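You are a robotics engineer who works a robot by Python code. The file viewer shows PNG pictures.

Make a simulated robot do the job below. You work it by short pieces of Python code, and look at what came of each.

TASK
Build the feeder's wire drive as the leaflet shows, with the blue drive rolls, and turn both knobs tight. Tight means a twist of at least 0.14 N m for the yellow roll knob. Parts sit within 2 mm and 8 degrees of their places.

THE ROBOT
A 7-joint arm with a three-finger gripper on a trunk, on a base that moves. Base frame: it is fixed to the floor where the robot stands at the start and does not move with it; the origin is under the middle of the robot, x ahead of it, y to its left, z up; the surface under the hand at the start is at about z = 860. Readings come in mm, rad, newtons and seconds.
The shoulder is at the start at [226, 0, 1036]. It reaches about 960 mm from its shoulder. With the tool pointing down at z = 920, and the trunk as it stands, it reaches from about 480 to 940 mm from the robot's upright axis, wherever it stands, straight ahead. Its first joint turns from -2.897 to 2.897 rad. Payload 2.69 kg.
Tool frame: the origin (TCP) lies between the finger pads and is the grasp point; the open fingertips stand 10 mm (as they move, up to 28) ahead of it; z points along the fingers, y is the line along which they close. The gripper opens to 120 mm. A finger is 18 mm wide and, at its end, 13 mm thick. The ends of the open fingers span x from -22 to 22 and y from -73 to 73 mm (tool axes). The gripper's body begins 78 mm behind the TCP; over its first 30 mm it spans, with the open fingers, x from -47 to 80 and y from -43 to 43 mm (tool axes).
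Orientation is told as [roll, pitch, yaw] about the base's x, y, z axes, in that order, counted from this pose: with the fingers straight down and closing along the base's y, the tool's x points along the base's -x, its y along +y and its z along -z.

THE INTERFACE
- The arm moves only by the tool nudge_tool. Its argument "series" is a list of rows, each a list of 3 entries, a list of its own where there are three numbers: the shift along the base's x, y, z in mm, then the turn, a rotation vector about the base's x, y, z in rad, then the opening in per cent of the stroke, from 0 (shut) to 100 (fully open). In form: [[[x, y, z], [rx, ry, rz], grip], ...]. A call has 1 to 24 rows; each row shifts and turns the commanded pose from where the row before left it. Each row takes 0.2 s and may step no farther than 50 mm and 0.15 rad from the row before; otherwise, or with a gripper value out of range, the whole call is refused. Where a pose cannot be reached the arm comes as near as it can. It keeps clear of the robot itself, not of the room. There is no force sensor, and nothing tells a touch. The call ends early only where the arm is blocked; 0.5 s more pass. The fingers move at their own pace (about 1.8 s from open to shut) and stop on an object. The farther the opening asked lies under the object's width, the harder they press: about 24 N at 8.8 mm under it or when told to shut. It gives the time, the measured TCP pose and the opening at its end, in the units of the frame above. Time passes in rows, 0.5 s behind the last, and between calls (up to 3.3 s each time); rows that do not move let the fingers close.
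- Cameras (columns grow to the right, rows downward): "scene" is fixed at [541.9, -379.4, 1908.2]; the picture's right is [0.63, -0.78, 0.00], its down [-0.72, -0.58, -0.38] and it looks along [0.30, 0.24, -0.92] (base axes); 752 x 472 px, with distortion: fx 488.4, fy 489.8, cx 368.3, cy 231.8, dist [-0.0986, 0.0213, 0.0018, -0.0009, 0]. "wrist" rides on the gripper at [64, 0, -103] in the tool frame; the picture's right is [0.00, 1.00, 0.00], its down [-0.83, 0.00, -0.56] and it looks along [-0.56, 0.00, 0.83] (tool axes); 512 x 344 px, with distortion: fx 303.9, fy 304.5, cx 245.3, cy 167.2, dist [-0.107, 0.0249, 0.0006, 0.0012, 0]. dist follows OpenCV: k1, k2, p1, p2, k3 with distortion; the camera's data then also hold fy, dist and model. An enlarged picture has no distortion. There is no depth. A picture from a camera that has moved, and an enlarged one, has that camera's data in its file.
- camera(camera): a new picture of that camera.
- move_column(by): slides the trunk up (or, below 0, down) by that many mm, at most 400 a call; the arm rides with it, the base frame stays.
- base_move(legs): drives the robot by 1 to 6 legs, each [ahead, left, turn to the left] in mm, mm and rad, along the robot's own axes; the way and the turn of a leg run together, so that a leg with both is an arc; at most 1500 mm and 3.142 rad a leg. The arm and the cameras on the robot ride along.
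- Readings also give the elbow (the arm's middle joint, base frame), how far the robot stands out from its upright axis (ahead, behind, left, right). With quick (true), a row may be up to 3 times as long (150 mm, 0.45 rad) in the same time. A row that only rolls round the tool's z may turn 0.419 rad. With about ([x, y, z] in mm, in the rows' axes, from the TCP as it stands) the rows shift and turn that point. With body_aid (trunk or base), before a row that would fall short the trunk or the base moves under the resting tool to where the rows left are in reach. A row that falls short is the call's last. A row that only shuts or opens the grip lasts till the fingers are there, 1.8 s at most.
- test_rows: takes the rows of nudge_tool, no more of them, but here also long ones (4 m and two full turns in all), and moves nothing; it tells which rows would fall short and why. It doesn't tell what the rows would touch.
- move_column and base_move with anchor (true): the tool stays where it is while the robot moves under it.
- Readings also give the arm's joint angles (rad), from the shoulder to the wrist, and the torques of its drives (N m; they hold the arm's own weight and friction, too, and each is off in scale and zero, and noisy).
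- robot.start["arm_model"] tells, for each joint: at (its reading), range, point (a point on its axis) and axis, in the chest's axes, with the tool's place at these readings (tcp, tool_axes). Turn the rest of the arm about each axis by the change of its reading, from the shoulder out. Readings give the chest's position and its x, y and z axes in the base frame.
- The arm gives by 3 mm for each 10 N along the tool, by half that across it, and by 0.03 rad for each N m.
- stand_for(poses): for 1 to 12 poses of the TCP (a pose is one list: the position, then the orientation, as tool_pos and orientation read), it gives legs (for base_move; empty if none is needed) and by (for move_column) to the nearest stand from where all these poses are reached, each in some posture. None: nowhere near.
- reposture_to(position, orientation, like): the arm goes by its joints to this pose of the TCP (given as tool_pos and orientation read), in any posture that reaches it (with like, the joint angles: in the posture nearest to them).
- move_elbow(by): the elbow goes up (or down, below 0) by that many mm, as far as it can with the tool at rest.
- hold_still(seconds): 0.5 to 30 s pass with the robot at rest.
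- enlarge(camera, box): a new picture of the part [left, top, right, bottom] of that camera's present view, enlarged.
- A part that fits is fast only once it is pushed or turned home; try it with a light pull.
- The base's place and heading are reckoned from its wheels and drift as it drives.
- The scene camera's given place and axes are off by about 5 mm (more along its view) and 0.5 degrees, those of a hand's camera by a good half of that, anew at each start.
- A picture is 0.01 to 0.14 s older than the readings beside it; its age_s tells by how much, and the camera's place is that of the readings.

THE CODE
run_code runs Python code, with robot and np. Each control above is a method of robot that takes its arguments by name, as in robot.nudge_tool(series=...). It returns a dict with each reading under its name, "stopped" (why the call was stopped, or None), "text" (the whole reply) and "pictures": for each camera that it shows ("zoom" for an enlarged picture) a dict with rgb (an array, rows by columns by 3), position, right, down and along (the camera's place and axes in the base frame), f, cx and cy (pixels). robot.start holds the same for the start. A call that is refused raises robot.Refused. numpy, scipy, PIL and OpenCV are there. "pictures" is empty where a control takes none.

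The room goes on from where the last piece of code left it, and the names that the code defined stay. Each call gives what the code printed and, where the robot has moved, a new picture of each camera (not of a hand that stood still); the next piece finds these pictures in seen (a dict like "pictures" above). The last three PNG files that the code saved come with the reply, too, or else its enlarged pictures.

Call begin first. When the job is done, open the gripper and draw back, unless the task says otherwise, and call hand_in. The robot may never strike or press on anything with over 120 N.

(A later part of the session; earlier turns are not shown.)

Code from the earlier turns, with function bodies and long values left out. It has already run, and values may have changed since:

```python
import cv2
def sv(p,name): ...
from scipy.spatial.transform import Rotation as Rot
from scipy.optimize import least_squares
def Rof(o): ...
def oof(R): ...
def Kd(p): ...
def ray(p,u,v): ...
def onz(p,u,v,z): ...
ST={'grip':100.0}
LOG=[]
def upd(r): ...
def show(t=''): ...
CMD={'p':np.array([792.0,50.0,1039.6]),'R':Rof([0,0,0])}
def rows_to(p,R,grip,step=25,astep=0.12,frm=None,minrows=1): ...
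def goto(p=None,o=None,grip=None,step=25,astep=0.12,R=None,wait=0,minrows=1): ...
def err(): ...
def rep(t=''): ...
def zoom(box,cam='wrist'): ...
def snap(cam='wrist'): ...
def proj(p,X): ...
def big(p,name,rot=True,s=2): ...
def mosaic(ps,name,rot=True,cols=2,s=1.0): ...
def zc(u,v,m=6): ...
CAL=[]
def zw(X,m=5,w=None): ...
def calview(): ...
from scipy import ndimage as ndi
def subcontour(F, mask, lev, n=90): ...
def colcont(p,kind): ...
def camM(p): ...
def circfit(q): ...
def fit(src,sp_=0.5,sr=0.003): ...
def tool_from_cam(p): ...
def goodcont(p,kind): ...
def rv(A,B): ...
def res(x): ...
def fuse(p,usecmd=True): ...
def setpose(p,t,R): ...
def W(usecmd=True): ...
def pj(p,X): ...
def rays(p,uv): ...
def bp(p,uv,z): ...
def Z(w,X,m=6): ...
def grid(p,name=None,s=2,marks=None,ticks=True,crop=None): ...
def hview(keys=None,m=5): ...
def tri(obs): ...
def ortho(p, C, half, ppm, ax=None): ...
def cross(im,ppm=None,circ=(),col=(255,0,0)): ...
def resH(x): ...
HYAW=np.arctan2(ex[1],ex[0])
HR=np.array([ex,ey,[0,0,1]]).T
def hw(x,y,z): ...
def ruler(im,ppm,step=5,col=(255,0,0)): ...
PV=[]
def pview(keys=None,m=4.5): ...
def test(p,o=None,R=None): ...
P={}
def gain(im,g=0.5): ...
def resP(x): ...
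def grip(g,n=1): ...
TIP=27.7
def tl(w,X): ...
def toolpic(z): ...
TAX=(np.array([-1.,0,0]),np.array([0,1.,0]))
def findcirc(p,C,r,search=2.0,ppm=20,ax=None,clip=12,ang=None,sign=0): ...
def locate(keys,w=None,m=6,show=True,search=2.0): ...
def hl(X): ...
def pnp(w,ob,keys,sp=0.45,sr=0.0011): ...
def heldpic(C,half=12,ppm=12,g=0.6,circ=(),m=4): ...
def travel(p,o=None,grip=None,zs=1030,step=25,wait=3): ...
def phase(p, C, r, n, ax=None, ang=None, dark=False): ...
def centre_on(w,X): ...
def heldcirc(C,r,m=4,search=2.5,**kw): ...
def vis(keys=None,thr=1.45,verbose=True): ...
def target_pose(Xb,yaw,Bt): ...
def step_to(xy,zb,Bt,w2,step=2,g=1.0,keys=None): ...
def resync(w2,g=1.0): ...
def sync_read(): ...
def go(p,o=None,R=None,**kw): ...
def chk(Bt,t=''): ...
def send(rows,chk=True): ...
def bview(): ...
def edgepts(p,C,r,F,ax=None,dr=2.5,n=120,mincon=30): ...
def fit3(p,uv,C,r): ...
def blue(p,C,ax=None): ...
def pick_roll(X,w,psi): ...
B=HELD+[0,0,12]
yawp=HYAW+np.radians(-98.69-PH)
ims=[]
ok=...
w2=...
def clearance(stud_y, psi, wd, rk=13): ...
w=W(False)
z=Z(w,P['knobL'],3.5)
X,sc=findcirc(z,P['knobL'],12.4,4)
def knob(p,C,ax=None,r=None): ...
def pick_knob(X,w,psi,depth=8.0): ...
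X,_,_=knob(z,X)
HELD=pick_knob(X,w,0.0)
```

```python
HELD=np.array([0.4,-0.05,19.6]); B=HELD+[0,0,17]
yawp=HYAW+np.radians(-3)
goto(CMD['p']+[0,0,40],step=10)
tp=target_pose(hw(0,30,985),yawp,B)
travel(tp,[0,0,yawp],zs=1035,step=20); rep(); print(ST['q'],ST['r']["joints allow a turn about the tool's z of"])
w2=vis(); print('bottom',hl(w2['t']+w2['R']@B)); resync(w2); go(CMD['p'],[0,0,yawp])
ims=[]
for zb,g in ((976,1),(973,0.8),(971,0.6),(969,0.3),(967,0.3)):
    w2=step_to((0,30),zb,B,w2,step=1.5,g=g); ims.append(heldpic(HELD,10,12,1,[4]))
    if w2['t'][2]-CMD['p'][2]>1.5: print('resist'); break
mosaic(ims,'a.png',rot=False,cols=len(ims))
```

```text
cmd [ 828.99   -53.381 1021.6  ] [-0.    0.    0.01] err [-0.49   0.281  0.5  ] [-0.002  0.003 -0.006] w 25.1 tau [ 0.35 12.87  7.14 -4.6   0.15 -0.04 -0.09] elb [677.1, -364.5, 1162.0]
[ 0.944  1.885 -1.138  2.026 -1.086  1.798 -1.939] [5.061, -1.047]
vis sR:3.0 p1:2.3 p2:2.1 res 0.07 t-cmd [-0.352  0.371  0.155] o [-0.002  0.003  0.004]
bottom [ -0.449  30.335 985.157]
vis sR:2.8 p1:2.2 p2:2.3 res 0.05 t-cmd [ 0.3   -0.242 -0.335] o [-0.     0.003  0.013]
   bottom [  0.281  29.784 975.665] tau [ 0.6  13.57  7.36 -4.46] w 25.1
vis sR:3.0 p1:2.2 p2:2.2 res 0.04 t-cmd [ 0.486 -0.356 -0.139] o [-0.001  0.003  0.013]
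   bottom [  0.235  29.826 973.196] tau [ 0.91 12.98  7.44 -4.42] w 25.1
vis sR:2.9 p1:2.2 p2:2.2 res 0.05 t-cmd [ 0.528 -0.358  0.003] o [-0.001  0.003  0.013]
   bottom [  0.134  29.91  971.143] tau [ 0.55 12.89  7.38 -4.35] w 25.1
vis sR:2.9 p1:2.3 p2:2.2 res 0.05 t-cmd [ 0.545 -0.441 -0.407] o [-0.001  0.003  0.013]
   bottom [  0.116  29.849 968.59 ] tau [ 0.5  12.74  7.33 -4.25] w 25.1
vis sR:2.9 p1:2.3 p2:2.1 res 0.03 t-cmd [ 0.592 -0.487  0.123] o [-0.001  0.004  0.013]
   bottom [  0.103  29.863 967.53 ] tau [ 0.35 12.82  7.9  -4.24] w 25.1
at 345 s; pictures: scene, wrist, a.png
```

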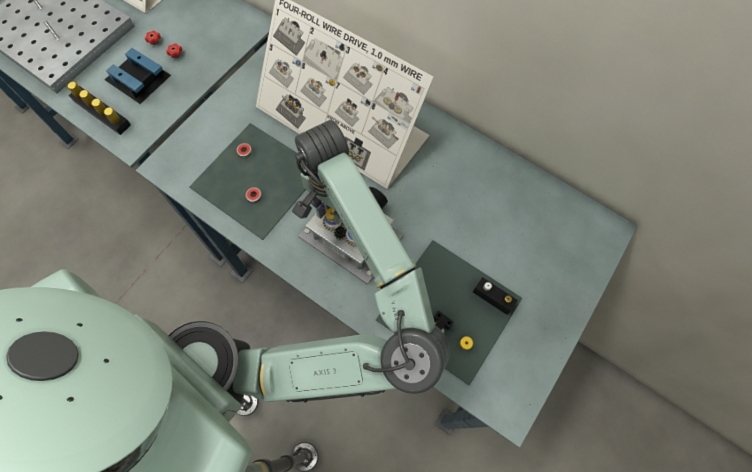

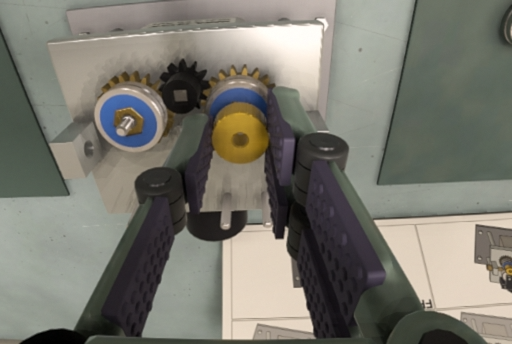

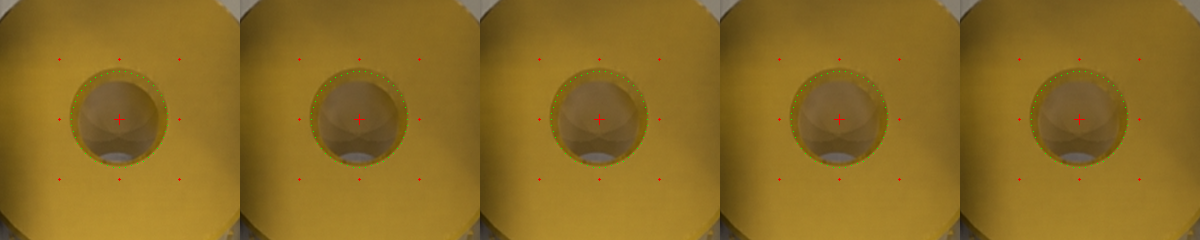

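```python
ims=[]
for i in range(6):
    goto(CMD['p']+[0,0,-1.5],step=0.75,wait=2); w2=chk(B); ims.append(heldpic(HELD,10,12,1,[4]))
    if w2['t'][2]-CMD['p'][2]>1.3: print('resist'); break
mosaic(ims,'a.png',rot=False,cols=len(ims))
```

```text
cmdz 1002.5 t-cmd [ 0.085 -0.392 -1.075] bottom [ -0.432  29.909 964.833] tau [ 0.37 13.12  7.71 -4.98 -0.18 -0.13 -0.04] w 25.1
 cmdz 1001.0 t-cmd [ 0.068 -0.452  0.369] bottom [ -0.381  29.901 964.776] tau [ 0.26 12.64  6.48 -3.63  0.08 -0.06 -0.07] w 25.1
 cmdz 999.5 t-cmd [ 0.041 -0.45   1.857] bottom [ -0.391  29.9   964.764] tau [ 0.3  12.63  5.54 -3.29  0.13  0.   -0.06] w 25.1
resist
at 348 s; pictures: scene, wrist, a.png
```

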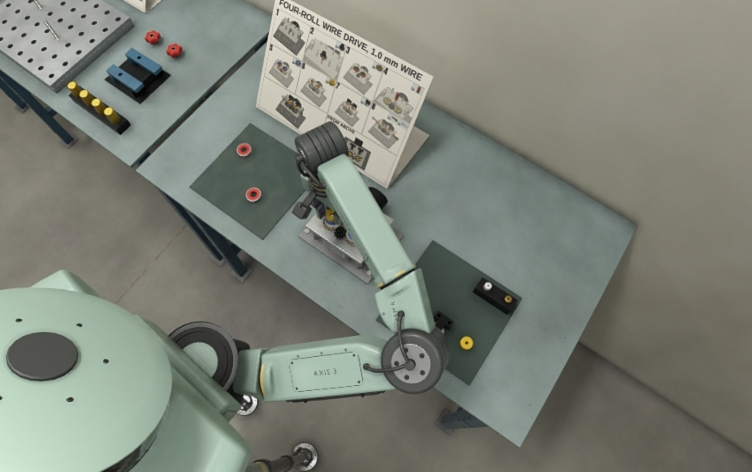

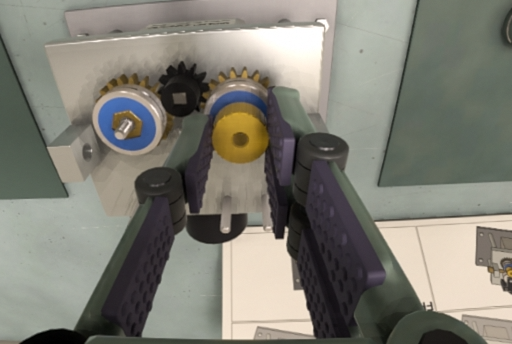

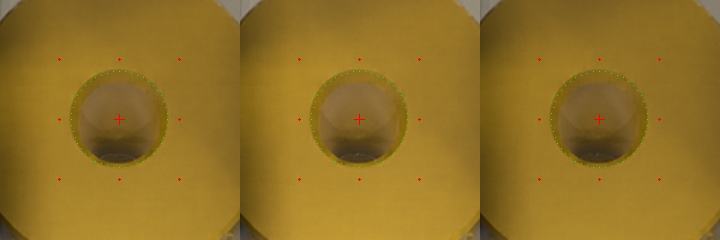

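```python
def turn_rows(dpsi,Bt,dz=0,astep=0.14,grip=None):
    g=ST['grip'] if grip is None else grip
    n=int(np.ceil(abs(dpsi)/astep)); R=CMD['R']; rows=[]
    dR=Rot.from_rotvec([0,0,dpsi/n]).as_matrix()
    for i in range(n):
        R2=dR@R; d=R@Bt-R2@Bt; d[2]=dz/n; rows.append([d.tolist(),[0,0,dpsi/n],float(g)]); R=R2
    return rows
def relyaw(): return np.degrees((oof(CMD['R'])[2]-HYAW+1.2+np.pi)%(2*np.pi)-np.pi-1.2)
def tau7(n=4):
    v=[]
    for i in range(n): upd(robot.hold_still(seconds=0.5)); v.append(ST['tau'][6])
    return round(float(np.mean(v)),3)
print(tau7(6))
goto(CMD['p']+[0,0,0.6],wait=1)
ims=[]
for i in range(2):
    send(turn_rows(np.radians(-40),B,astep=0.1)); w2=chk(B,round(relyaw())); print(tau7()); ims.append(heldpic(HELD,14,10,1,[4,13]))
mosaic(ims,'a.png',rot=False,cols=len(ims))
```

```text
-0.035
-43 cmdz 1000.1 t-cmd [ 0.046 -0.048  1.449] bottom [ -0.501  30.255 964.956] tau [ 0.26 11.89  5.9  -4.36 -0.3  -0.83 -0.02] w 25.1
-0.037
-83 cmdz 1000.1 t-cmd [0.174 0.128 1.111] bottom [ -0.266  30.49  964.617] tau [-0.08 11.93  6.02 -4.43 -0.3  -0.95 -0.04] w 25.1
-0.017
at 359 s; pictures: scene, wrist, a.png
```

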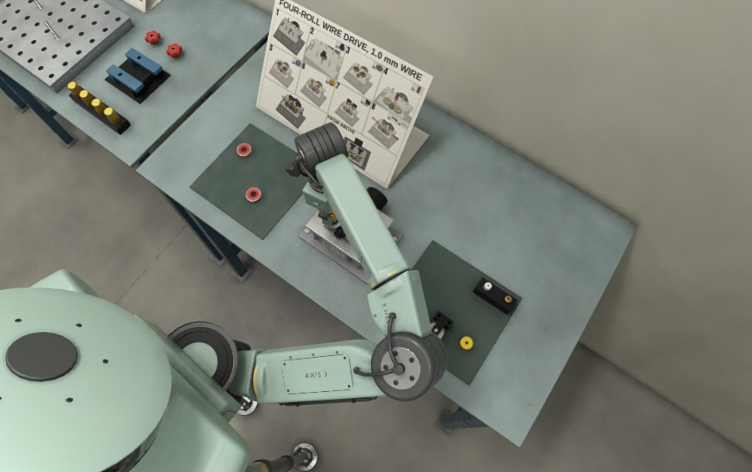

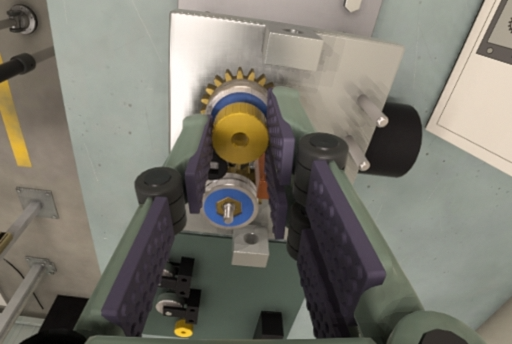

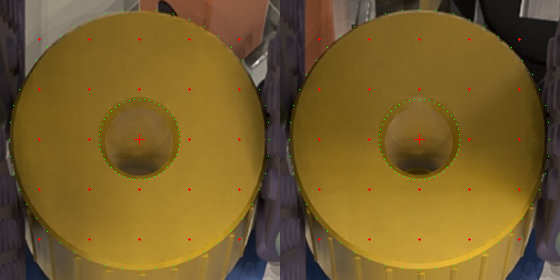

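```python
z0=CMD['p'][2]; ims=[]
for dz in (1.5,3.5,1.0):
    goto([*CMD['p'][:2],z0+dz],step=1,wait=2); w2=chk(B,dz); ims.append(heldpic(HELD,14,10,1,[4,13]))
mosaic(ims,'a.png',rot=False,cols=len(ims))
```

```text
1.5 cmdz 1001.6 t-cmd [ 0.058  0.089 -0.317] bottom [ -0.293  30.487 964.688] tau [ 0.27 11.82  7.25 -5.48 -0.45 -0.66 -0.05] w 25.1
3.5 cmdz 1003.6 t-cmd [ 0.048  0.091 -2.422] bottom [ -0.243  30.456 964.583] tau [ 0.12 12.99  8.74 -6.49 -0.37 -0.7  -0.04] w 25.1
1.0 cmdz 1001.1 t-cmd [0.04  0.124 0.   ] bottom [ -0.17   30.451 964.505] tau [-0.2  12.88  7.5  -5.53 -0.33 -0.73 -0.03] w 25.1
at 362 s; pictures: scene, wrist, a.png
```

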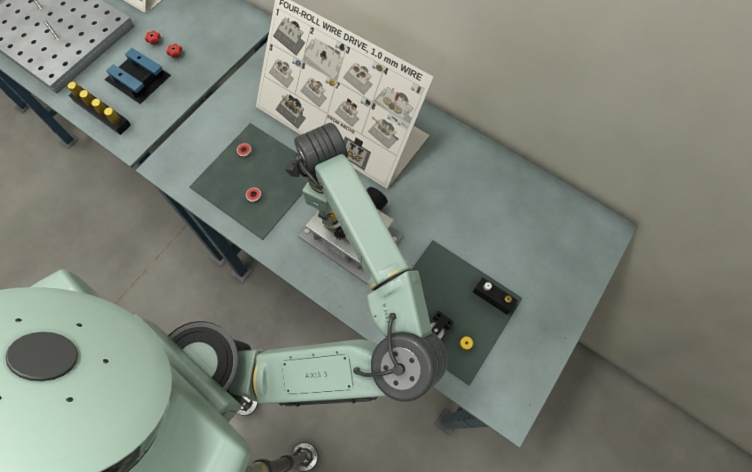

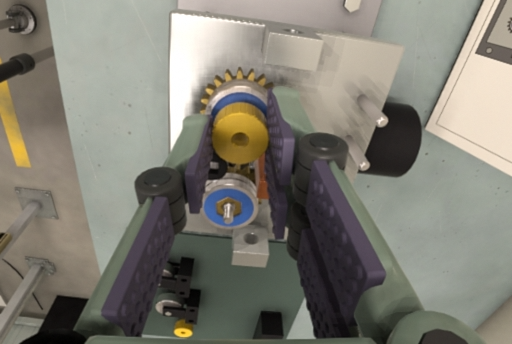

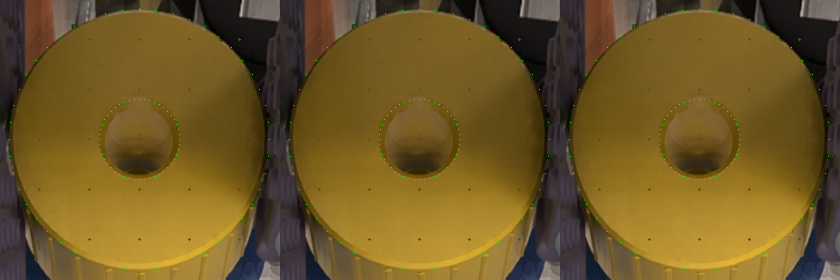

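```python
def knobz(w2,sy,zguess):
    C=hw(0,sy,zguess); z=Z(w2,C,3.2); X,r,n=knob(z,C)
    # slide along the viewing ray to the stud's axis
    d=X-z['o']; t=((C-z['o'])[:2]@d[:2])/(d[:2]@d[:2]); Y=z['o']+t*d
    return Y[2],np.linalg.norm((Y-C)[:2]),r*t
KZ={30:981.5}; TURN={30:80}
KEYS={30:['sR','p1','p2','p3'],-30:['p1','p2','p3','p4']}
def regrip(sy,start):
    grip(26.5,1)
    send(turn_rows(np.radians(start-relyaw()),np.zeros(3),astep=0.14)+[[[0,0,0],[0,0,0],26.5]])
    w2=vis(KEYS[sy],verbose=False); kz,e,r=knobz(w2,sy,KZ[sy]); KZ[sy]=kz
    zt=max(kz-8.0,969.4)+TIP
    d=hw(0,sy,zt)-w2['t']; d[:2]-=(w2['R']@np.array([0.3,0,22]))[:2]
    goto(CMD['p']+d*[0.7,0.7,1],R=Rof([0,0,HYAW+np.radians(start)]),wait=1)
    grip(0,2)
    return kz,e,r,d,w2
def stroke(sy,start,span=80,parts=2,lim=0.15):
    kz,e,r,d,w2=regrip(sy,start); ts=[]; hit=False
    for i in range(parts):
        send(turn_rows(np.radians(-span/parts),np.array([0.3,0,22]),dz=-0.25/parts,astep=0.1)); TURN[sy]+=span/parts
        t=ST['tau'][6]
        if abs(t+0.04)>0.1: t=tau7(4)
        ts.append(t)
        if abs(t+0.04)>lim: hit=True; break
    print(f'top {kz:.2f} off {e:.2f} r {r:.2f} corr',d.round(1),'w',ST['w'],'t7',ts,'t56',ST['tau'][4:6],'turned',TURN[sy])
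    return hit
for i in range(4):
    if stroke(30,-3): break
sv(W(),'a.png')
```

```text
top 980.65 off 0.03 r 13.02 corr [-0.2 -0.3 -0.2] w 25.5 t7 [np.float64(-0.03), np.float64(-0.03)] t56 [ 0.18 -0.07] turned 160.0
top 980.25 off 0.01 r 12.89 corr [-0.1  0.1 -1. ] w 25.7 t7 [np.float64(-0.03), np.float64(-0.04)] t56 [ 0.   -0.73] turned 240.0
top 979.86 off 0.08 r 12.90 corr [-0.1  0.1  0.5] w 25.0 t7 [np.float64(-0.02), np.float64(-0.01)] t56 [-0.37 -0.76] turned 320.0
top 979.71 off 0.02 r 12.88 corr [ 0.5  0.4 -0.8] w 25.7 t7 [np.float64(-0.05), np.float64(0.02)] t56 [-0.1  -0.66] turned 400.0
at 394 s; pictures: scene, wrist, a.png
```

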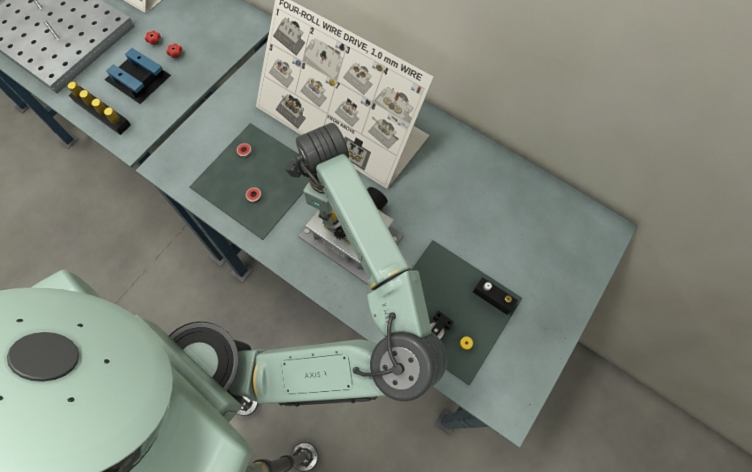

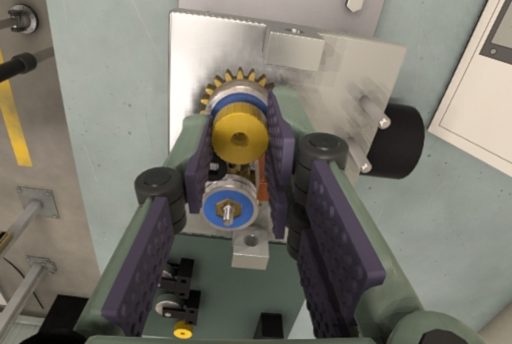

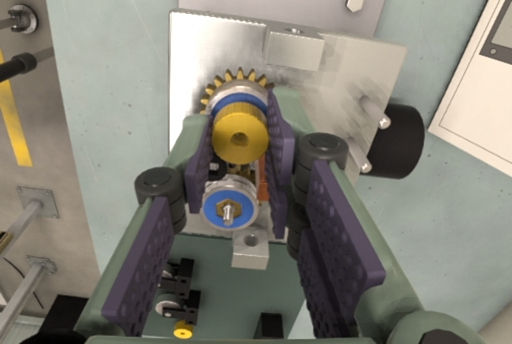

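```python
for i in range(14):
    if stroke(30,-3,parts=3 if KZ[30]>978 else 8): print('torque'); break
sv(heldpic(HELD,14,10,1,[4,13]) if False else W(),'a.png')
```

```text
top 979.55 off 0.05 r 12.91 corr [ 0.2 -0.3  0.4] w 25.5 t7 [np.float64(0.02), np.float64(-0.06), np.float64(-0.04)] t56 [-0.17 -0.93] turned 480.00000000000006
top 979.19 off 0.13 r 12.92 corr [-0.4  0.1 -0.7] w 25.3 t7 [np.float64(-0.02), np.float64(-0.06), np.float64(-0.06)] t56 [ 0.39 -0.89] turned 560.0
top 979.00 off 0.00 r 12.89 corr [-0.6 -0.1  0.3] w 25.2 t7 [np.float64(-0.07), np.float64(-0.06), np.float64(-0.04)] t56 [-0.38 -0.13] turned 639.9999999999999
top 978.91 off 0.15 r 12.91 corr [0.3 0.3 0.1] w 24.9 t7 [np.float64(-0.05), np.float64(0.0), np.float64(0.0)] t56 [-0.54  0.23] turned 719.9999999999998
top 978.74 off 0.22 r 12.90 corr [ 0.6  0.4 -0.7] w 24.9 t7 [np.float64(0.01), np.float64(0.0), np.float64(-0.01)] t56 [-0.16 -0.77] turned 799.9999999999997
top 978.52 off 0.09 r 12.94 corr [ 0.2 -0.1  0.4] w 25.0 t7 [np.float64(-0.01), np.float64(-0.01), np.float64(-0.02)] t56 [-0.56 -0.81] turned 879.9999999999995
top 978.06 off 0.02 r 12.89 corr [-0.1 -0.2 -1.3] w 25.9 t7 [np.float64(-0.01), np.float64(-0.05), np.float64(0.02)] t56 [-0.2  -0.94] turned 959.9999999999994
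top 977.94 off 0.03 r 12.90 corr [-0.1  0.4  0.1] w 25.4 t7 [np.float64(-0.01), np.float64(-0.01), np.float64(0.02)] t56 [-0.17 -0.81] turned 1039.9999999999993
top 977.63 off 0.03 r 12.90 corr [-0.3 -0.1 -0.4] w 25.4 t7 [np.float64(0.01), np.float64(0.02), np.float64(-0.01), np.float64(-0.04), np.float64(-0.02), np.float64(-0.02), np.float64(0.0), np.float64(-0.01)] t56 [ 0.03 -0.87] turned 1119.9999999999993
top 977.53 off 0.06 r 12.93 corr [ 0.3 -0.6  0.2] w 25.9 t7 [np.float64(-0.06), np.float64(0.02), np.float64(-0.04), np.float64(0.0), np.float64(-0.02), np.float64(0.0), np.float64(-0.02), np.float64(-0.01)] t56 [-0.05  0.01] turned 1199.9999999999993
top 977.45 off 0.06 r 13.00 corr [ 0.4 -0.3 -0.5] w 25.7 t7 [np.float64(-0.04), np.float64(-0.03), np.float64(0.0), np.float64(-0.01), np.float64(-0.02), np.float64(-0.03), np.float64(0.0), np.float64(-0.07)] t56 [-0.36 -0.85] turned 1279.9999999999993
LARGE ERR [5.356 4.339 4.087] [-0.     0.005  0.017]
Traceback (most recent call last):
  File "code73", line 19, in stroke
    kz,e,r,d,w2=regrip(sy,start); ts=[]; hit=False
                ~~~~~~^^^^^^^^^^
  File "code73", line 15, in regrip
    goto(CMD['p']+d*[0.7,0.7,1],R=Rof([0,0,HYAW+np.radians(start)]),wait=1)
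    ~~~~^^^^^^^^^^^^^^^^^^^^^^^^^^^^^^^^^^^^^^^^^^^^^^^^^^^^^^^^^^^^^^^^^^^
  File "code7", line 21, in goto
    return send(rows_to(p,R,g,step,astep,minrows=minrows)+[[[0,0,0],[0,0,0],float(g)]]*wait)
  File "code58", line 14, in send
    if chk: raise RuntimeError('large error')
            ^^^^^^^^^^^^^^^^^^^^^^^^^^^^^^^^^
RuntimeError: large error
at 499 s; pictures: scene, wrist, 1532_zoom.png, 1533_zoom.png, 1534_zoom.png
```

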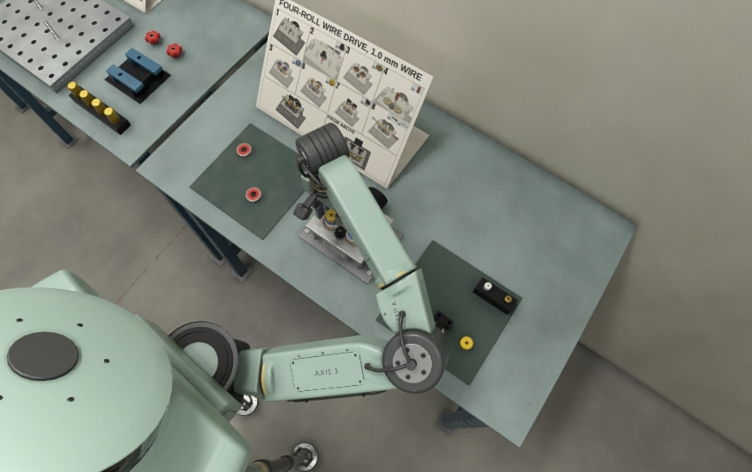

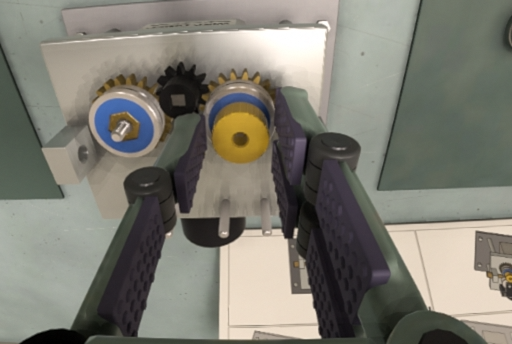

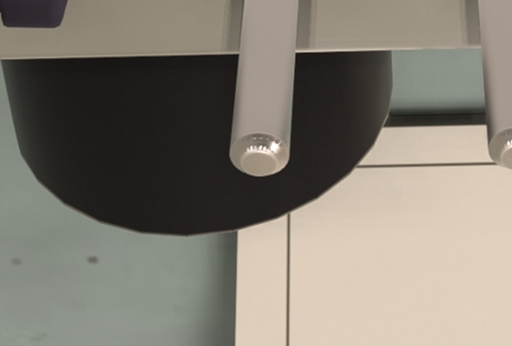

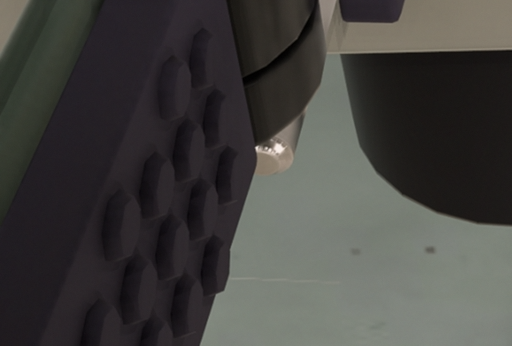

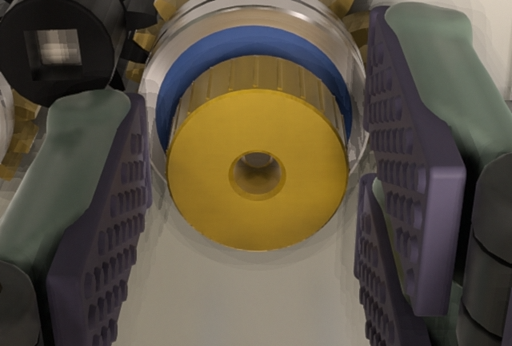

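```python
w2=vis(KEYS[30]); print(hl(w2['t']),ST['tau'],KZ)
for l in LOG[-40::3]: print(l[0],hl(l[1]),l[2],l[3])
sv(w2,'a.png')
```

```text
vis sR:2.7 p1:2.3 p2:2.1 res 0.05 t-cmd [3.979 4.482 3.101] o [0.    0.005 0.025]
[  0.424  29.851 997.514] [ 0.05 13.57  7.14 -4.05  0.16  0.07 -0.04] {30: np.float64(977.2292368620069)}
462.6 [ -1.305  29.816 996.5  ] [ 0.    -0.003 -1.37 ] 25.4
466.1 [ -0.475  30.265 998.   ] [0.003 0.002 0.024] 31.2
468.6 [ -0.587  30.072 997.9  ] [ 0.004 -0.003 -0.326] 25.4
471.0 [  0.573  29.398 998.   ] [ 0.002 -0.002 -0.847] 25.4
473.1 [  0.274  29.417 997.9  ] [ 0.002 -0.001 -1.369] 25.4
476.6 [ -0.213  29.648 997.5  ] [0.002 0.003 0.022] 31.2
479.1 [ -0.319  29.554 997.5  ] [ 0.     0.002 -0.328] 25.9
481.4 [ -0.531  29.367 997.4  ] [-0.003  0.003 -0.847] 25.9
484.2 [ -0.887  30.09  997.3  ] [-0.006  0.004 -1.37 ] 25.9
488.5 [ -0.625  29.473 997.1  ] [0.    0.003 0.023] 31.3
491.0 [ -0.618  29.573 997.   ] [-0.003  0.004 -0.323] 25.7
493.2 [ -0.93   29.392 996.9  ] [-0.001  0.004 -0.846] 25.7
495.3 [ -0.575  30.271 997.1  ] [-0.005  0.002 -1.366] 25.7
498.8 [  1.789  29.623 998.5  ] [0.    0.005 0.027] 31.6
at 499 s; pictures: a.png
```

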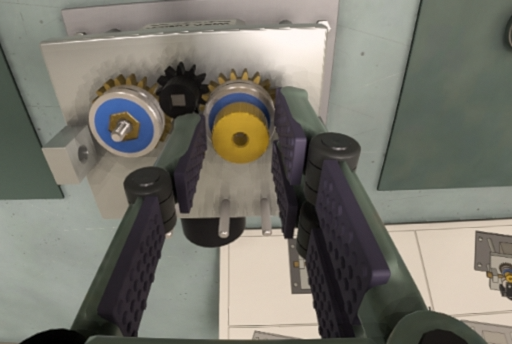

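```python
_send=send
def send(rows,chk=True):
    out=[]; e=np.zeros(3); ea=np.zeros(3)
    for d,a,g in rows:
        d=np.array(d,float)+e; dr=np.round(d,1); e=d-dr
        a=np.array(a,float)+ea; ar=np.round(a,3); ea=a-ar
        out.append([dr.tolist(),ar.tolist(),g])
    return _send(out,chk)
resync(w2)
def regrip(sy,start):
    grip(26.5,1)
    send(turn_rows(np.radians(start-relyaw()),np.zeros(3),astep=0.14)+[[[0,0,0],[0,0,0],26.5]])
    w2=vis(KEYS[sy],verbose=False); kz,e,r=knobz(w2,sy,KZ[sy]); KZ[sy]=kz
    resync(w2)
    zt=max(kz-8.0,969.4)+TIP
    d=hw(0,sy,zt)-w2['t']; d[:2]-=(w2['R']@np.array([0.3,0,22]))[:2]
    goto(CMD['p']+d*[0.7,0.7,1],R=Rof([0,0,HYAW+np.radians(start)]),wait=1)
    grip(0,2)
    return kz,e,r,d,w2
def stroke(sy,start,span=80,parts=2,lim=0.15):
    kz,e,r,d,w2=regrip(sy,start); ts=[]; hit=False
    for i in range(parts):
        send(turn_rows(np.radians(-span/parts),np.array([0.3,0,22]),dz=-0.2 if i==parts//2 else 0,astep=0.1)); TURN[sy]+=span/parts
        t=ST['tau'][6]
        if abs(t+0.03)>0.09: t=tau7(4)
        ts.append(float(t))
        if abs(t+0.03)>lim: hit=True; break
    print(f'top {kz:.2f} off {e:.2f} corr',d.round(1),'w',ST['w'],'t7',ts,'t56',ST['tau'][4:6],'turned',round(TURN[sy]))
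    return hit
for i in range(8):
    if stroke(30,-3,parts=8): print('torque'); break
sv(np.zeros((2,2,3)) if False else {'rgb':heldpic(HELD,14,10,1,[4,13])},'a.png')
```

```text
top 977.23 off 0.04 corr [ 0.   0.  -0.6] w 25.1 t7 [-0.02, 0.03, 0.0, -0.03, -0.05, 0.02, -0.03, 0.02] t56 [-0.43 -0.51] turned 1360
top 976.95 off 0.03 corr [-0.4  0.2  0.4] w 25.3 t7 [0.01, 0.0, 0.01, -0.02, -0.08, 0.04, 0.038, 0.122] t56 [-0.03  0.02] turned 1440
torque
at 523 s; pictures: scene, wrist, a.png
```

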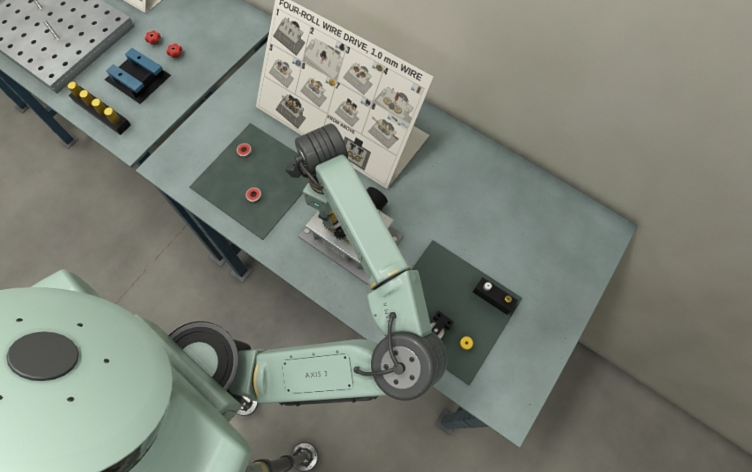

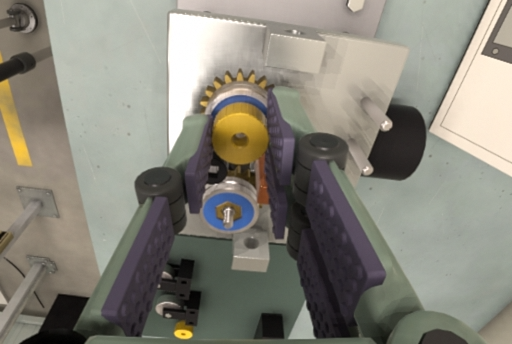

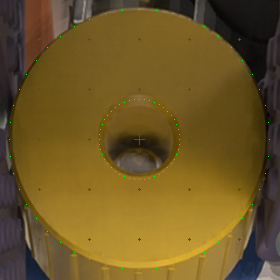

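```python
def ribs():
    w_=setpose(snap(),np.zeros(3),np.eye(3)); zp=Z(w_,[10,0,26],5)
    A=np.radians(np.linspace(-50,50,400)); zz=np.linspace(18,30,60)
    X=np.stack([0.3+13*np.cos(A)[None,:]+0*zz[:,None],13*np.sin(A)[None,:]+0*zz[:,None],zz[:,None]+0*A[None,:]],-1)
    uv=pj(zp,X.reshape(-1,3)).reshape(60,400,2).astype(np.float32)
    return cv2.remap(np.asarray(zp['rgb']).astype(np.uint8),uv[...,0],uv[...,1],cv2.INTER_CUBIC)
def tighten(sy,start,goal=0.27,maxdeg=48):
    kz,e,r,d,w2=regrip(sy,start); print('top',kz)
    base=tau7(8); print('base',base); ims=[ribs()]
    for i in range(int(maxdeg/4)):
        send(turn_rows(np.radians(-4),np.array([0.3,0,22]),astep=0.03)); TURN[sy]+=4
        t=tau7(8); print(4*(i+1),t,'w',ST['w'],'yawerr',round(err()[1][2],3)); ims.append(ribs())
        if t+0.02>goal: break
    mosaic([gain(i,0.7) for i in ims],'a.png',rot=False,cols=1,s=1.5)
tighten(30,-23)
```

```text
top 976.5534704696901
base -0.134
4 0.143 w 25.5 yawerr 0.002
8 0.135 w 25.5 yawerr 0.005
12 0.146 w 25.5 yawerr 0.003
16 0.151 w 25.5 yawerr 0.002
20 0.171 w 25.5 yawerr 0.004
24 0.074 w 25.5 yawerr -0.002
28 0.091 w 25.5 yawerr -0.002
32 0.13 w 25.5 yawerr 0.001
36 0.174 w 25.5 yawerr 0.003
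40 0.213 w 25.5 yawerr 0.005
44 0.161 w 25.5 yawerr -0.001
48 0.109 w 25.5 yawerr -0.001
at 590 s; pictures: scene, wrist, a.png
```

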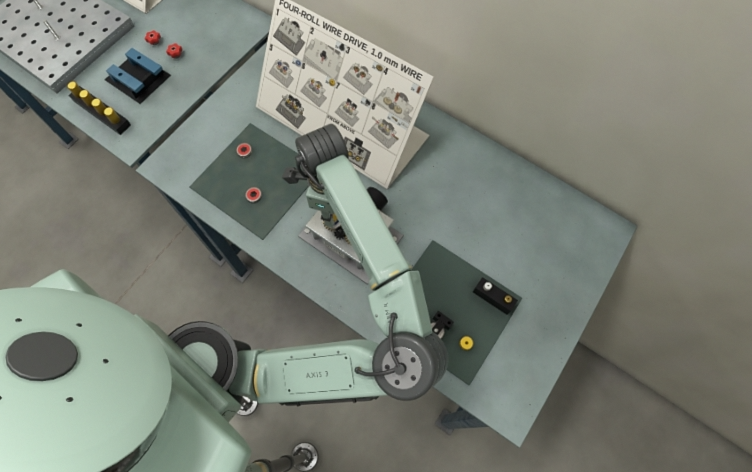

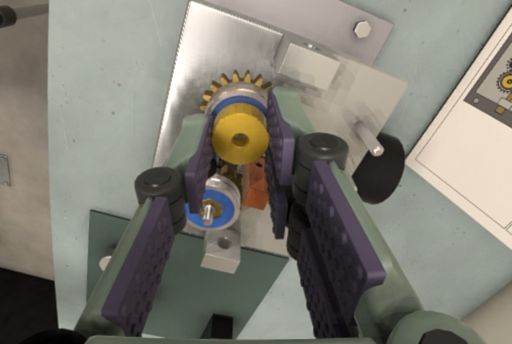

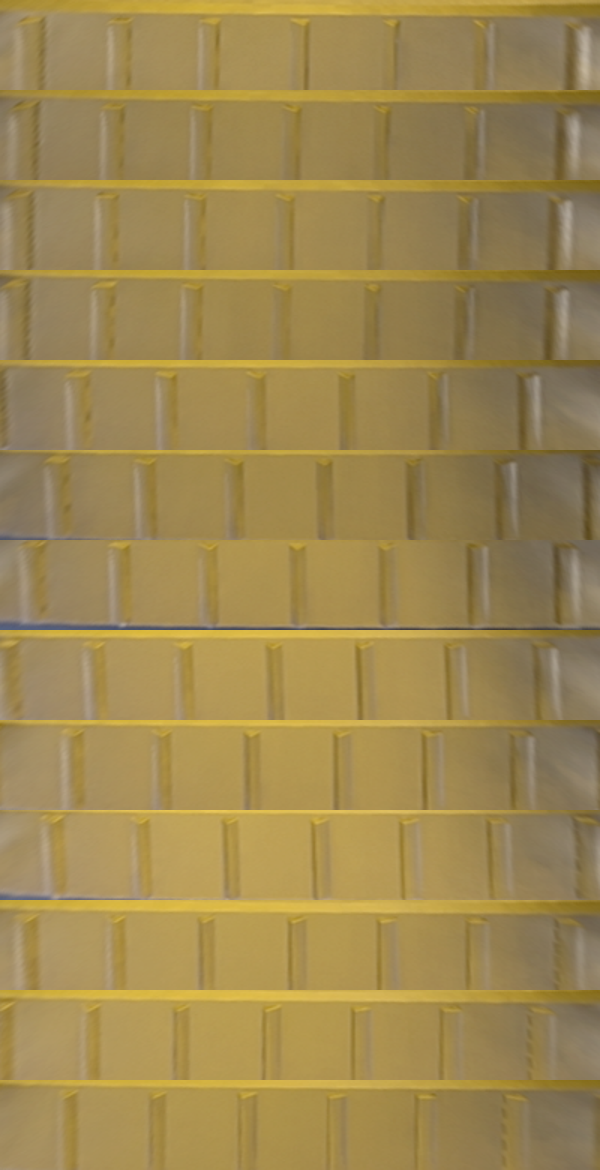

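```python
def ribphase(sy,w2):
    C=hw(0,sy,KZ[sy]); d=hl(w2['o'])-hl(C); a0=np.arctan2(d[1],d[0])
    z=Z(w2,C+HR@np.array([10*np.cos(a0),10*np.sin(a0),-6]),5)
    A=a0+np.radians(np.linspace(-30,30,360,endpoint=False)); zz=np.linspace(-3,-9,20)
    X=np.stack([13.1*np.cos(A)[None,:]+0*zz[:,None],13.1*np.sin(A)[None,:]+0*zz[:,None],zz[:,None]+0*A[None,:]],-1).reshape(-1,3)@HR.T+C
    uv=pj(z,X).reshape(20,360,2).astype(np.float32)
    im=cv2.remap(np.asarray(z['rgb']).astype(np.float32),uv[...,0],uv[...,1],cv2.INTER_CUBIC).mean(0).mean(1)
    f=abs(ndi.gaussian_filter1d(im,1.5,order=1)); c=((f-f.mean())*np.exp(24j*A)).sum()
    return round(np.degrees(np.angle(c))/24,1)
def confirm(sy,start):
    grip(26.5,1)
    send(turn_rows(np.radians(start+12-relyaw()),np.zeros(3),astep=0.14)); print('free ccw',tau7(10))
    send(turn_rows(np.radians(-12),np.zeros(3),astep=0.03)); print('free cw',tau7(10))
    kz,e,r,d,w2=regrip(sy,start); w2=vis(KEYS[sy],verbose=False); print('top',kz,'ribs',ribphase(sy,w2))
    for i in range(4):
        send(turn_rows(np.radians(-12),np.array([0.3,0,22]),astep=0.04)); t=tau7(6); w2=vis(KEYS[sy],verbose=False); print(t,'ribs',ribphase(sy,w2),'w',ST['w'])
confirm(30,-18)
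sv({'rgb':heldpic(HELD,14,10,1,[4,13])},'a.png')
```

```text
free ccw -0.046
free cw -0.048
top 976.8846323336182 ribs -1.4
0.102 ribs -1.0 w 25.1
0.198 ribs -0.7 w 25.1
0.167 ribs -0.8 w 25.1
0.163 ribs -0.8 w 25.1
at 625 s; pictures: scene, wrist, a.png
```

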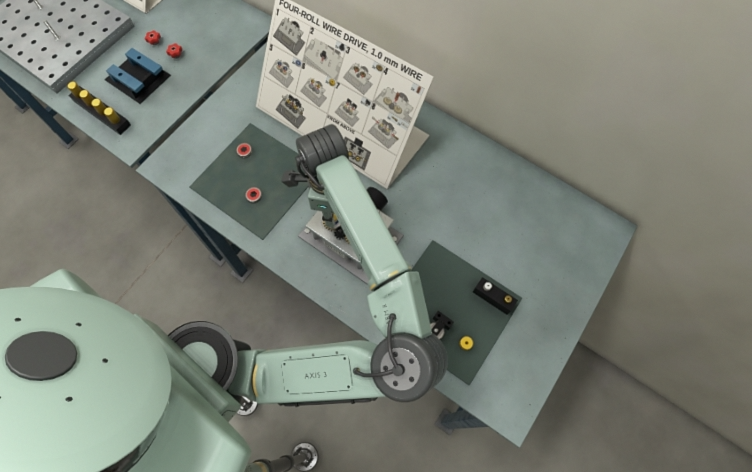

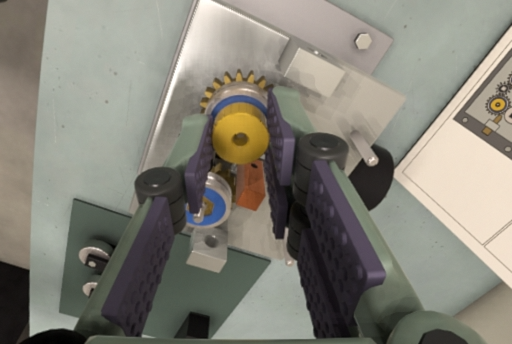

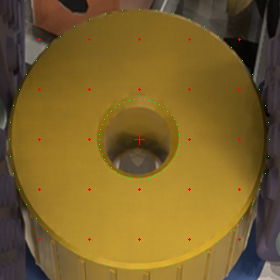

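```python
grip(27,2); goto(CMD['p']+[0,0,25],step=6,wait=1); w2=vis(KEYS[30]); resync(w2)
go([*CMD['p'][:2],1035],[0,0,-0.2],grip=30)
travel([*P['knobR'][:2],930],[0,0,-0.1],grip=30,zs=1035); rep(); print(ST['q'])
w=W(False); z=Z(w,P['knobR'],3.5); X,r,n=knob(z,P['knobR']); print(X,r,n)
HELD=pick_knob(X,w,-0.1)
```

```text
vis sR:2.1 p1:2.3 res 0.03 t-cmd [ 0.453 -0.299 -0.233] o [ 0.002  0.005 -1.094]
 cmd [ 814.347 -432.334  929.96 ] [ 0.  -0.  -0.1] err [-0.547  1.034 -0.96 ] [-0.001 -0.003  0.002] w 36.2 tau [ 0.33 16.9   9.01 -2.21  0.2   0.07 -0.09] elb [461.5, -469.6, 1092.0]
[ 1.646  1.71  -1.351  1.813 -1.379  1.745 -2.845]
[ 813.198 -432.714  881.066] 12.932675797806406 111
[ 0.187  0.008 32.325] 12.91977821462152 104
 cmd [ 813.647 -433.334  901.86 ] [ 0.  -0.  -0.1] err [-1.647  0.134 -0.06 ] [ 0.001 -0.003  0.002] w 36.2 tau [ 0.72 16.26  8.78 -1.7   0.09 -0.06 -0.06] elb [456.8, -467.6, 1080.0]
[-0.667  0.635 20.713] 12.96301290942699 94
25.7
 cmd [ 813.647 -433.334  905.86 ] [ 0.  -0.  -0.1] err [-0.547 -0.566 -0.36 ] [ 0.001 -0.003  0.002] w 25.7 tau [ 0.39 17.1   8.59 -1.89  0.23  0.12 -0.08] elb [456.5, -469.6, 1082.6]
 cmd [ 813.647 -433.334  925.86 ] [ 0.  -0.  -0.1] err [-0.647  0.834 -0.26 ] [-0.001 -0.003  0.002] w 25.7 tau [ 0.22 16.82  8.77 -2.16  0.2   0.08 -0.1 ] elb [460.1, -468.3, 1087.6]
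held [-0.635  0.055 20.713] 12.951983484413285 79
at 642 s; pictures: scene, wrist, a.png
```

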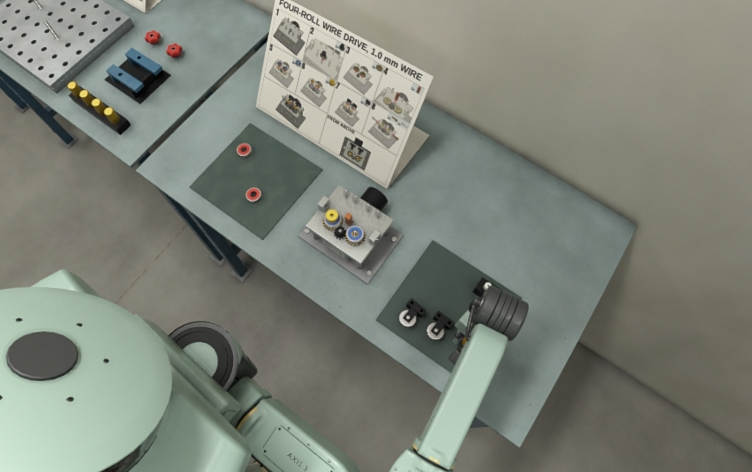

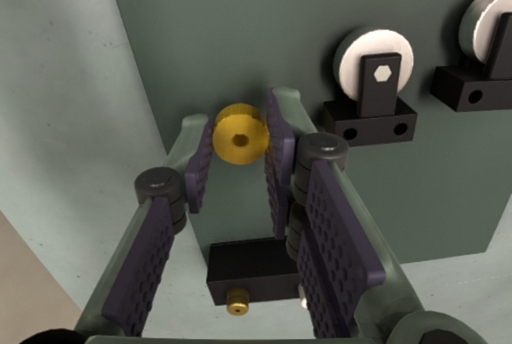

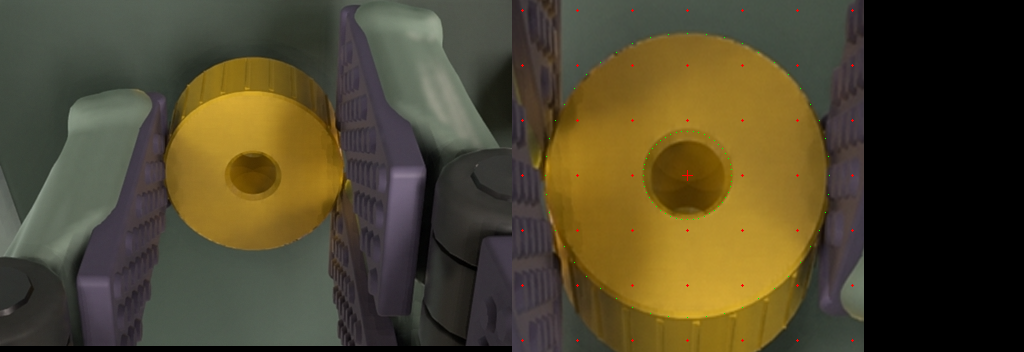

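```python
HELD=np.array([-0.7,0.05,20.9]); B=HELD+[0,0,17]
yawp=HYAW+np.radians(-97)
goto(CMD['p']+[0,0,40],step=10)
go([820,-300,1040],[0,0,-0.2],step=20)
tp=target_pose(hw(0,-30,985),yawp,B)
travel(tp,[0,0,yawp],zs=1040,step=20); rep(); print(ST['q'],ST['r']["joints allow a turn about the tool's z of"])
w2=vis(KEYS[-30]); print('bottom',hl(w2['t']+w2['R']@B)); resync(w2); go(CMD['p'],[0,0,yawp])
ims=[]
for zb,g in ((976,1),(973,0.8),(971,0.6),(969,0.3),(967,0.3),(965,0.3)):
    w2=step_to((0,-30),zb,B,w2,step=1.5,g=g,keys=KEYS[-30]); ims.append(heldpic(HELD,10,12,1,[4]))
    if w2['t'][2]-CMD['p'][2]>1.5: print('resist'); break
mosaic(ims,'a.png',rot=False,cols=len(ims))
```

```text
cmd [ 832.347 -112.634 1022.86 ] [ 0.    -0.    -1.631] err [-1.047 -0.866 -1.46 ] [-0.004 -0.     0.004] w 25.7 tau [ 0.58 11.81  7.18 -4.84  0.11 -0.03 -0.05] elb [615.3, -396.3, 1190.7]
[ 1.148  1.977 -1.185  2.035 -1.033  1.707 -0.511] [0.698, -2.618]
vis p3:2.5 p4:2.3 res 0.06 t-cmd [-0.558 -0.37  -0.951] o [ 0.001 -0.004 -1.626]
bottom [ -0.533 -30.507 984.013]
vis p3:2.5 p4:2.3 res 0.01 t-cmd [0.049 0.453 0.29 ] o [-0.    -0.003 -1.635]
   bottom [  0.028 -29.55  976.301] tau [ 0.49 12.47  7.1  -4.91] w 25.7
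vis p3:2.5 p4:2.3 res 0.04 t-cmd [0.697 0.09  1.237] o [-0.002 -0.002 -1.635]
   bottom [  0.584 -30.321 973.948] tau [ 0.3  12.57  7.72 -4.75] w 25.7
vis p2:2.2 p3:2.5 p4:2.3 res 0.08 t-cmd [0.376 0.631 1.046] o [-0.    -0.003 -1.635]
   bottom [ -0.046 -29.558 970.858] tau [ 0.34 12.24  7.38 -4.83] w 25.7
vis p2:2.2 p3:2.5 p4:2.3 res 0.09 t-cmd [-0.11   0.503  1.019] o [-0.    -0.003 -1.636]
   bottom [ -0.546 -29.752 968.931] tau [ 0.56 12.26  7.64 -4.65] w 25.7
vis p3:2.5 p4:2.3 res 0.03 t-cmd [-0.447  0.519  1.27 ] o [-0.    -0.003 -1.635]
   bottom [ -0.689 -29.855 967.282] tau [ 0.43 12.37  7.4  -5.05] w 25.7
vis p2:2.3 p3:2.5 p4:2.2 res 0.05 t-cmd [-0.069  0.619  0.84 ] o [-0.002 -0.003 -1.636]
   bottom [ -0.149 -29.758 964.551] tau [ 0.65 13.04  7.31 -4.78] w 25.7
at 656 s; pictures: scene, wrist, a.png
```

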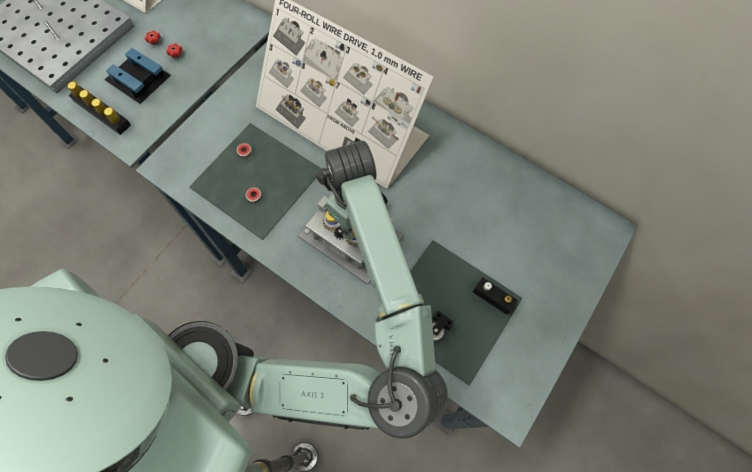

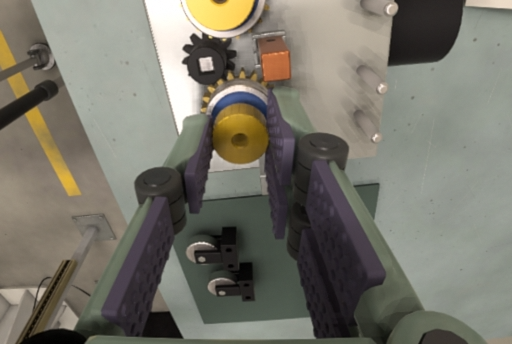

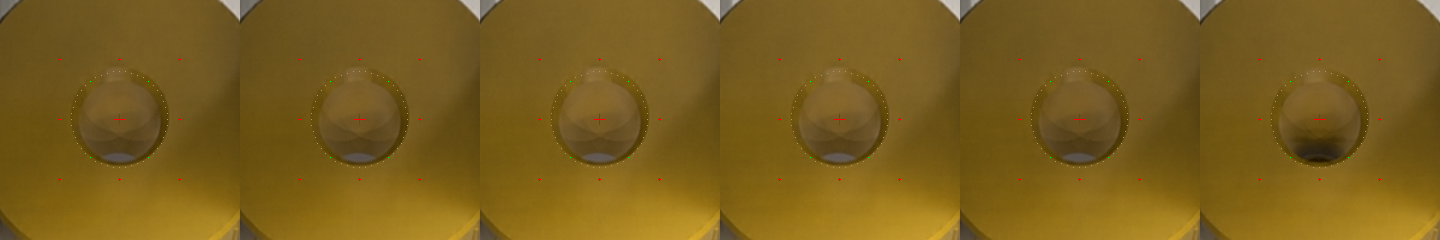

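```python
print(ST['q'],ST['r']["joints allow a turn about the tool's z of"])
rows=turn_rows(np.radians(-80),B,astep=0.1)
print(robot.test_rows(series=rows)['text'])
```

```text
[ 1.148  1.957 -1.22   2.066 -1.066  1.676 -0.494] [0.873, -2.618]
every row is in reach
at 656 s; pictures: scene, wrist
```

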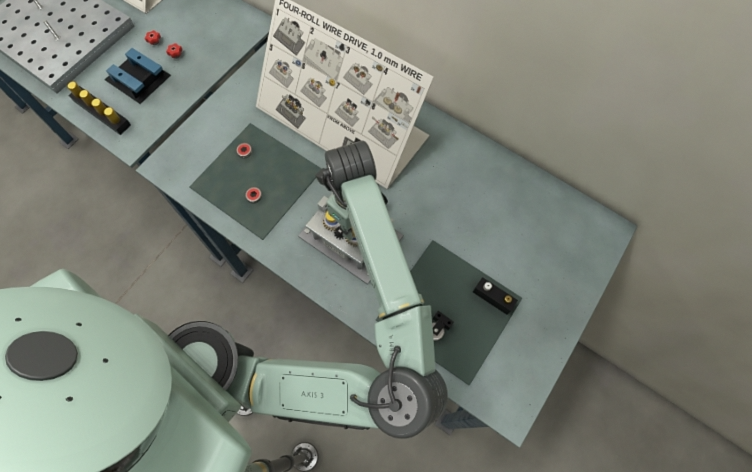

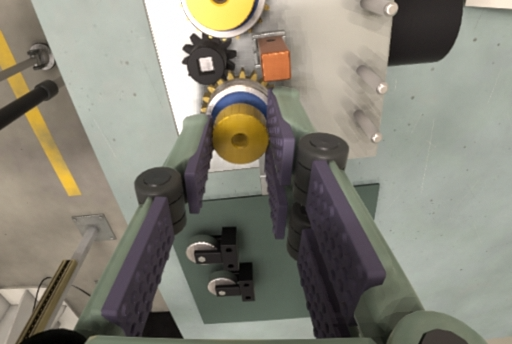

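```python
def chk(Bt,t='',keys=None):
    w2=vis(keys,verbose=False); print(t,'cmdz',round(CMD['p'][2],1),'t-cmd',w2['t']-CMD['p'],'bottom',hl(w2['t']+w2['R']@Bt),'tau',ST['tau'],'w',ST['w']); return w2
def relyaw(): return np.degrees((oof(CMD['R'])[2]-HYAW+1.6+np.pi)%(2*np.pi)-np.pi-1.6)
resync(w2)
K=KEYS[-30]
goto(CMD['p']+[0,0,-2.0],step=1,wait=2); w2=chk(B,'',K)
ims=[]
for i in range(4):
    send(turn_rows(np.radians(-20),B,astep=0.1)); w2=chk(B,round(relyaw()),K); print(ST['q'])
z0=CMD['p'][2]
for dz in (1.5,4,1.5):
    goto([*CMD['p'][:2],z0+dz],step=1,wait=2); w2=chk(B,dz,K); ims.append(heldpic(HELD,14,10,1,[4,13]))
mosaic(ims,'a.png',rot=False,cols=len(ims))
```

```text
cmdz 1000.4 t-cmd [-0.018  0.006  1.908] bottom [ -0.122 -29.755 964.46 ] tau [ 0.44 11.86  5.66 -3.66  0.17 -0.01 -0.08] w 25.7
-117 cmdz 1000.4 t-cmd [-0.124 -0.06   1.942] bottom [ -0.199 -29.737 964.493] tau [ 0.25 11.85  5.57 -4.06  0.36 -0.09 -0.02] w 25.7
[ 1.15   1.962 -1.222  2.065 -1.061  1.672 -0.15 ]
-137 cmdz 1000.4 t-cmd [ 0.466 -0.476  0.846] bottom [  0.375 -30.117 963.396] tau [ 0.77 12.37  5.36 -3.46  0.26 -0.22 -0.05] w 25.7
[ 1.15   1.96  -1.222  2.063 -1.063  1.67   0.194]
-157 cmdz 1000.4 t-cmd [ 0.435 -1.637  1.644] bottom [  0.332 -31.143 964.193] tau [ 1.03 12.02  5.29 -4.61 -0.15 -0.16 -0.06] w 25.7
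[ 1.155  1.965 -1.225  2.063 -1.058  1.663  0.539]
-177 cmdz 1000.4 t-cmd [ 0.353 -0.497  1.111] bottom [  0.425 -29.98  963.659] tau [ 0.58 11.87  5.7  -3.92  0.38 -0.16 -0.01] w 25.7
[ 1.159  1.974 -1.225  2.063 -1.052  1.658  0.883]
1.5 cmdz 1001.9 t-cmd [ 0.142 -0.26  -0.058] bottom [  0.172 -29.704 963.991] tau [ 0.89 12.14  7.18 -4.84 -0.12  0.13 -0.04] w 25.7
4 cmdz 1004.4 t-cmd [ 0.108 -0.271 -2.586] bottom [  0.122 -29.674 963.964] tau [ 0.5  13.08  8.98 -6.44 -0.18  0.06 -0.02] w 25.7
1.5 cmdz 1001.9 t-cmd [ 0.102 -0.286 -0.062] bottom [  0.133 -29.734 963.987] tau [ 0.7  12.42  7.1  -4.71 -0.06 -0.08 -0.05] w 25.7
at 664 s; pictures: scene, wrist, a.png
```

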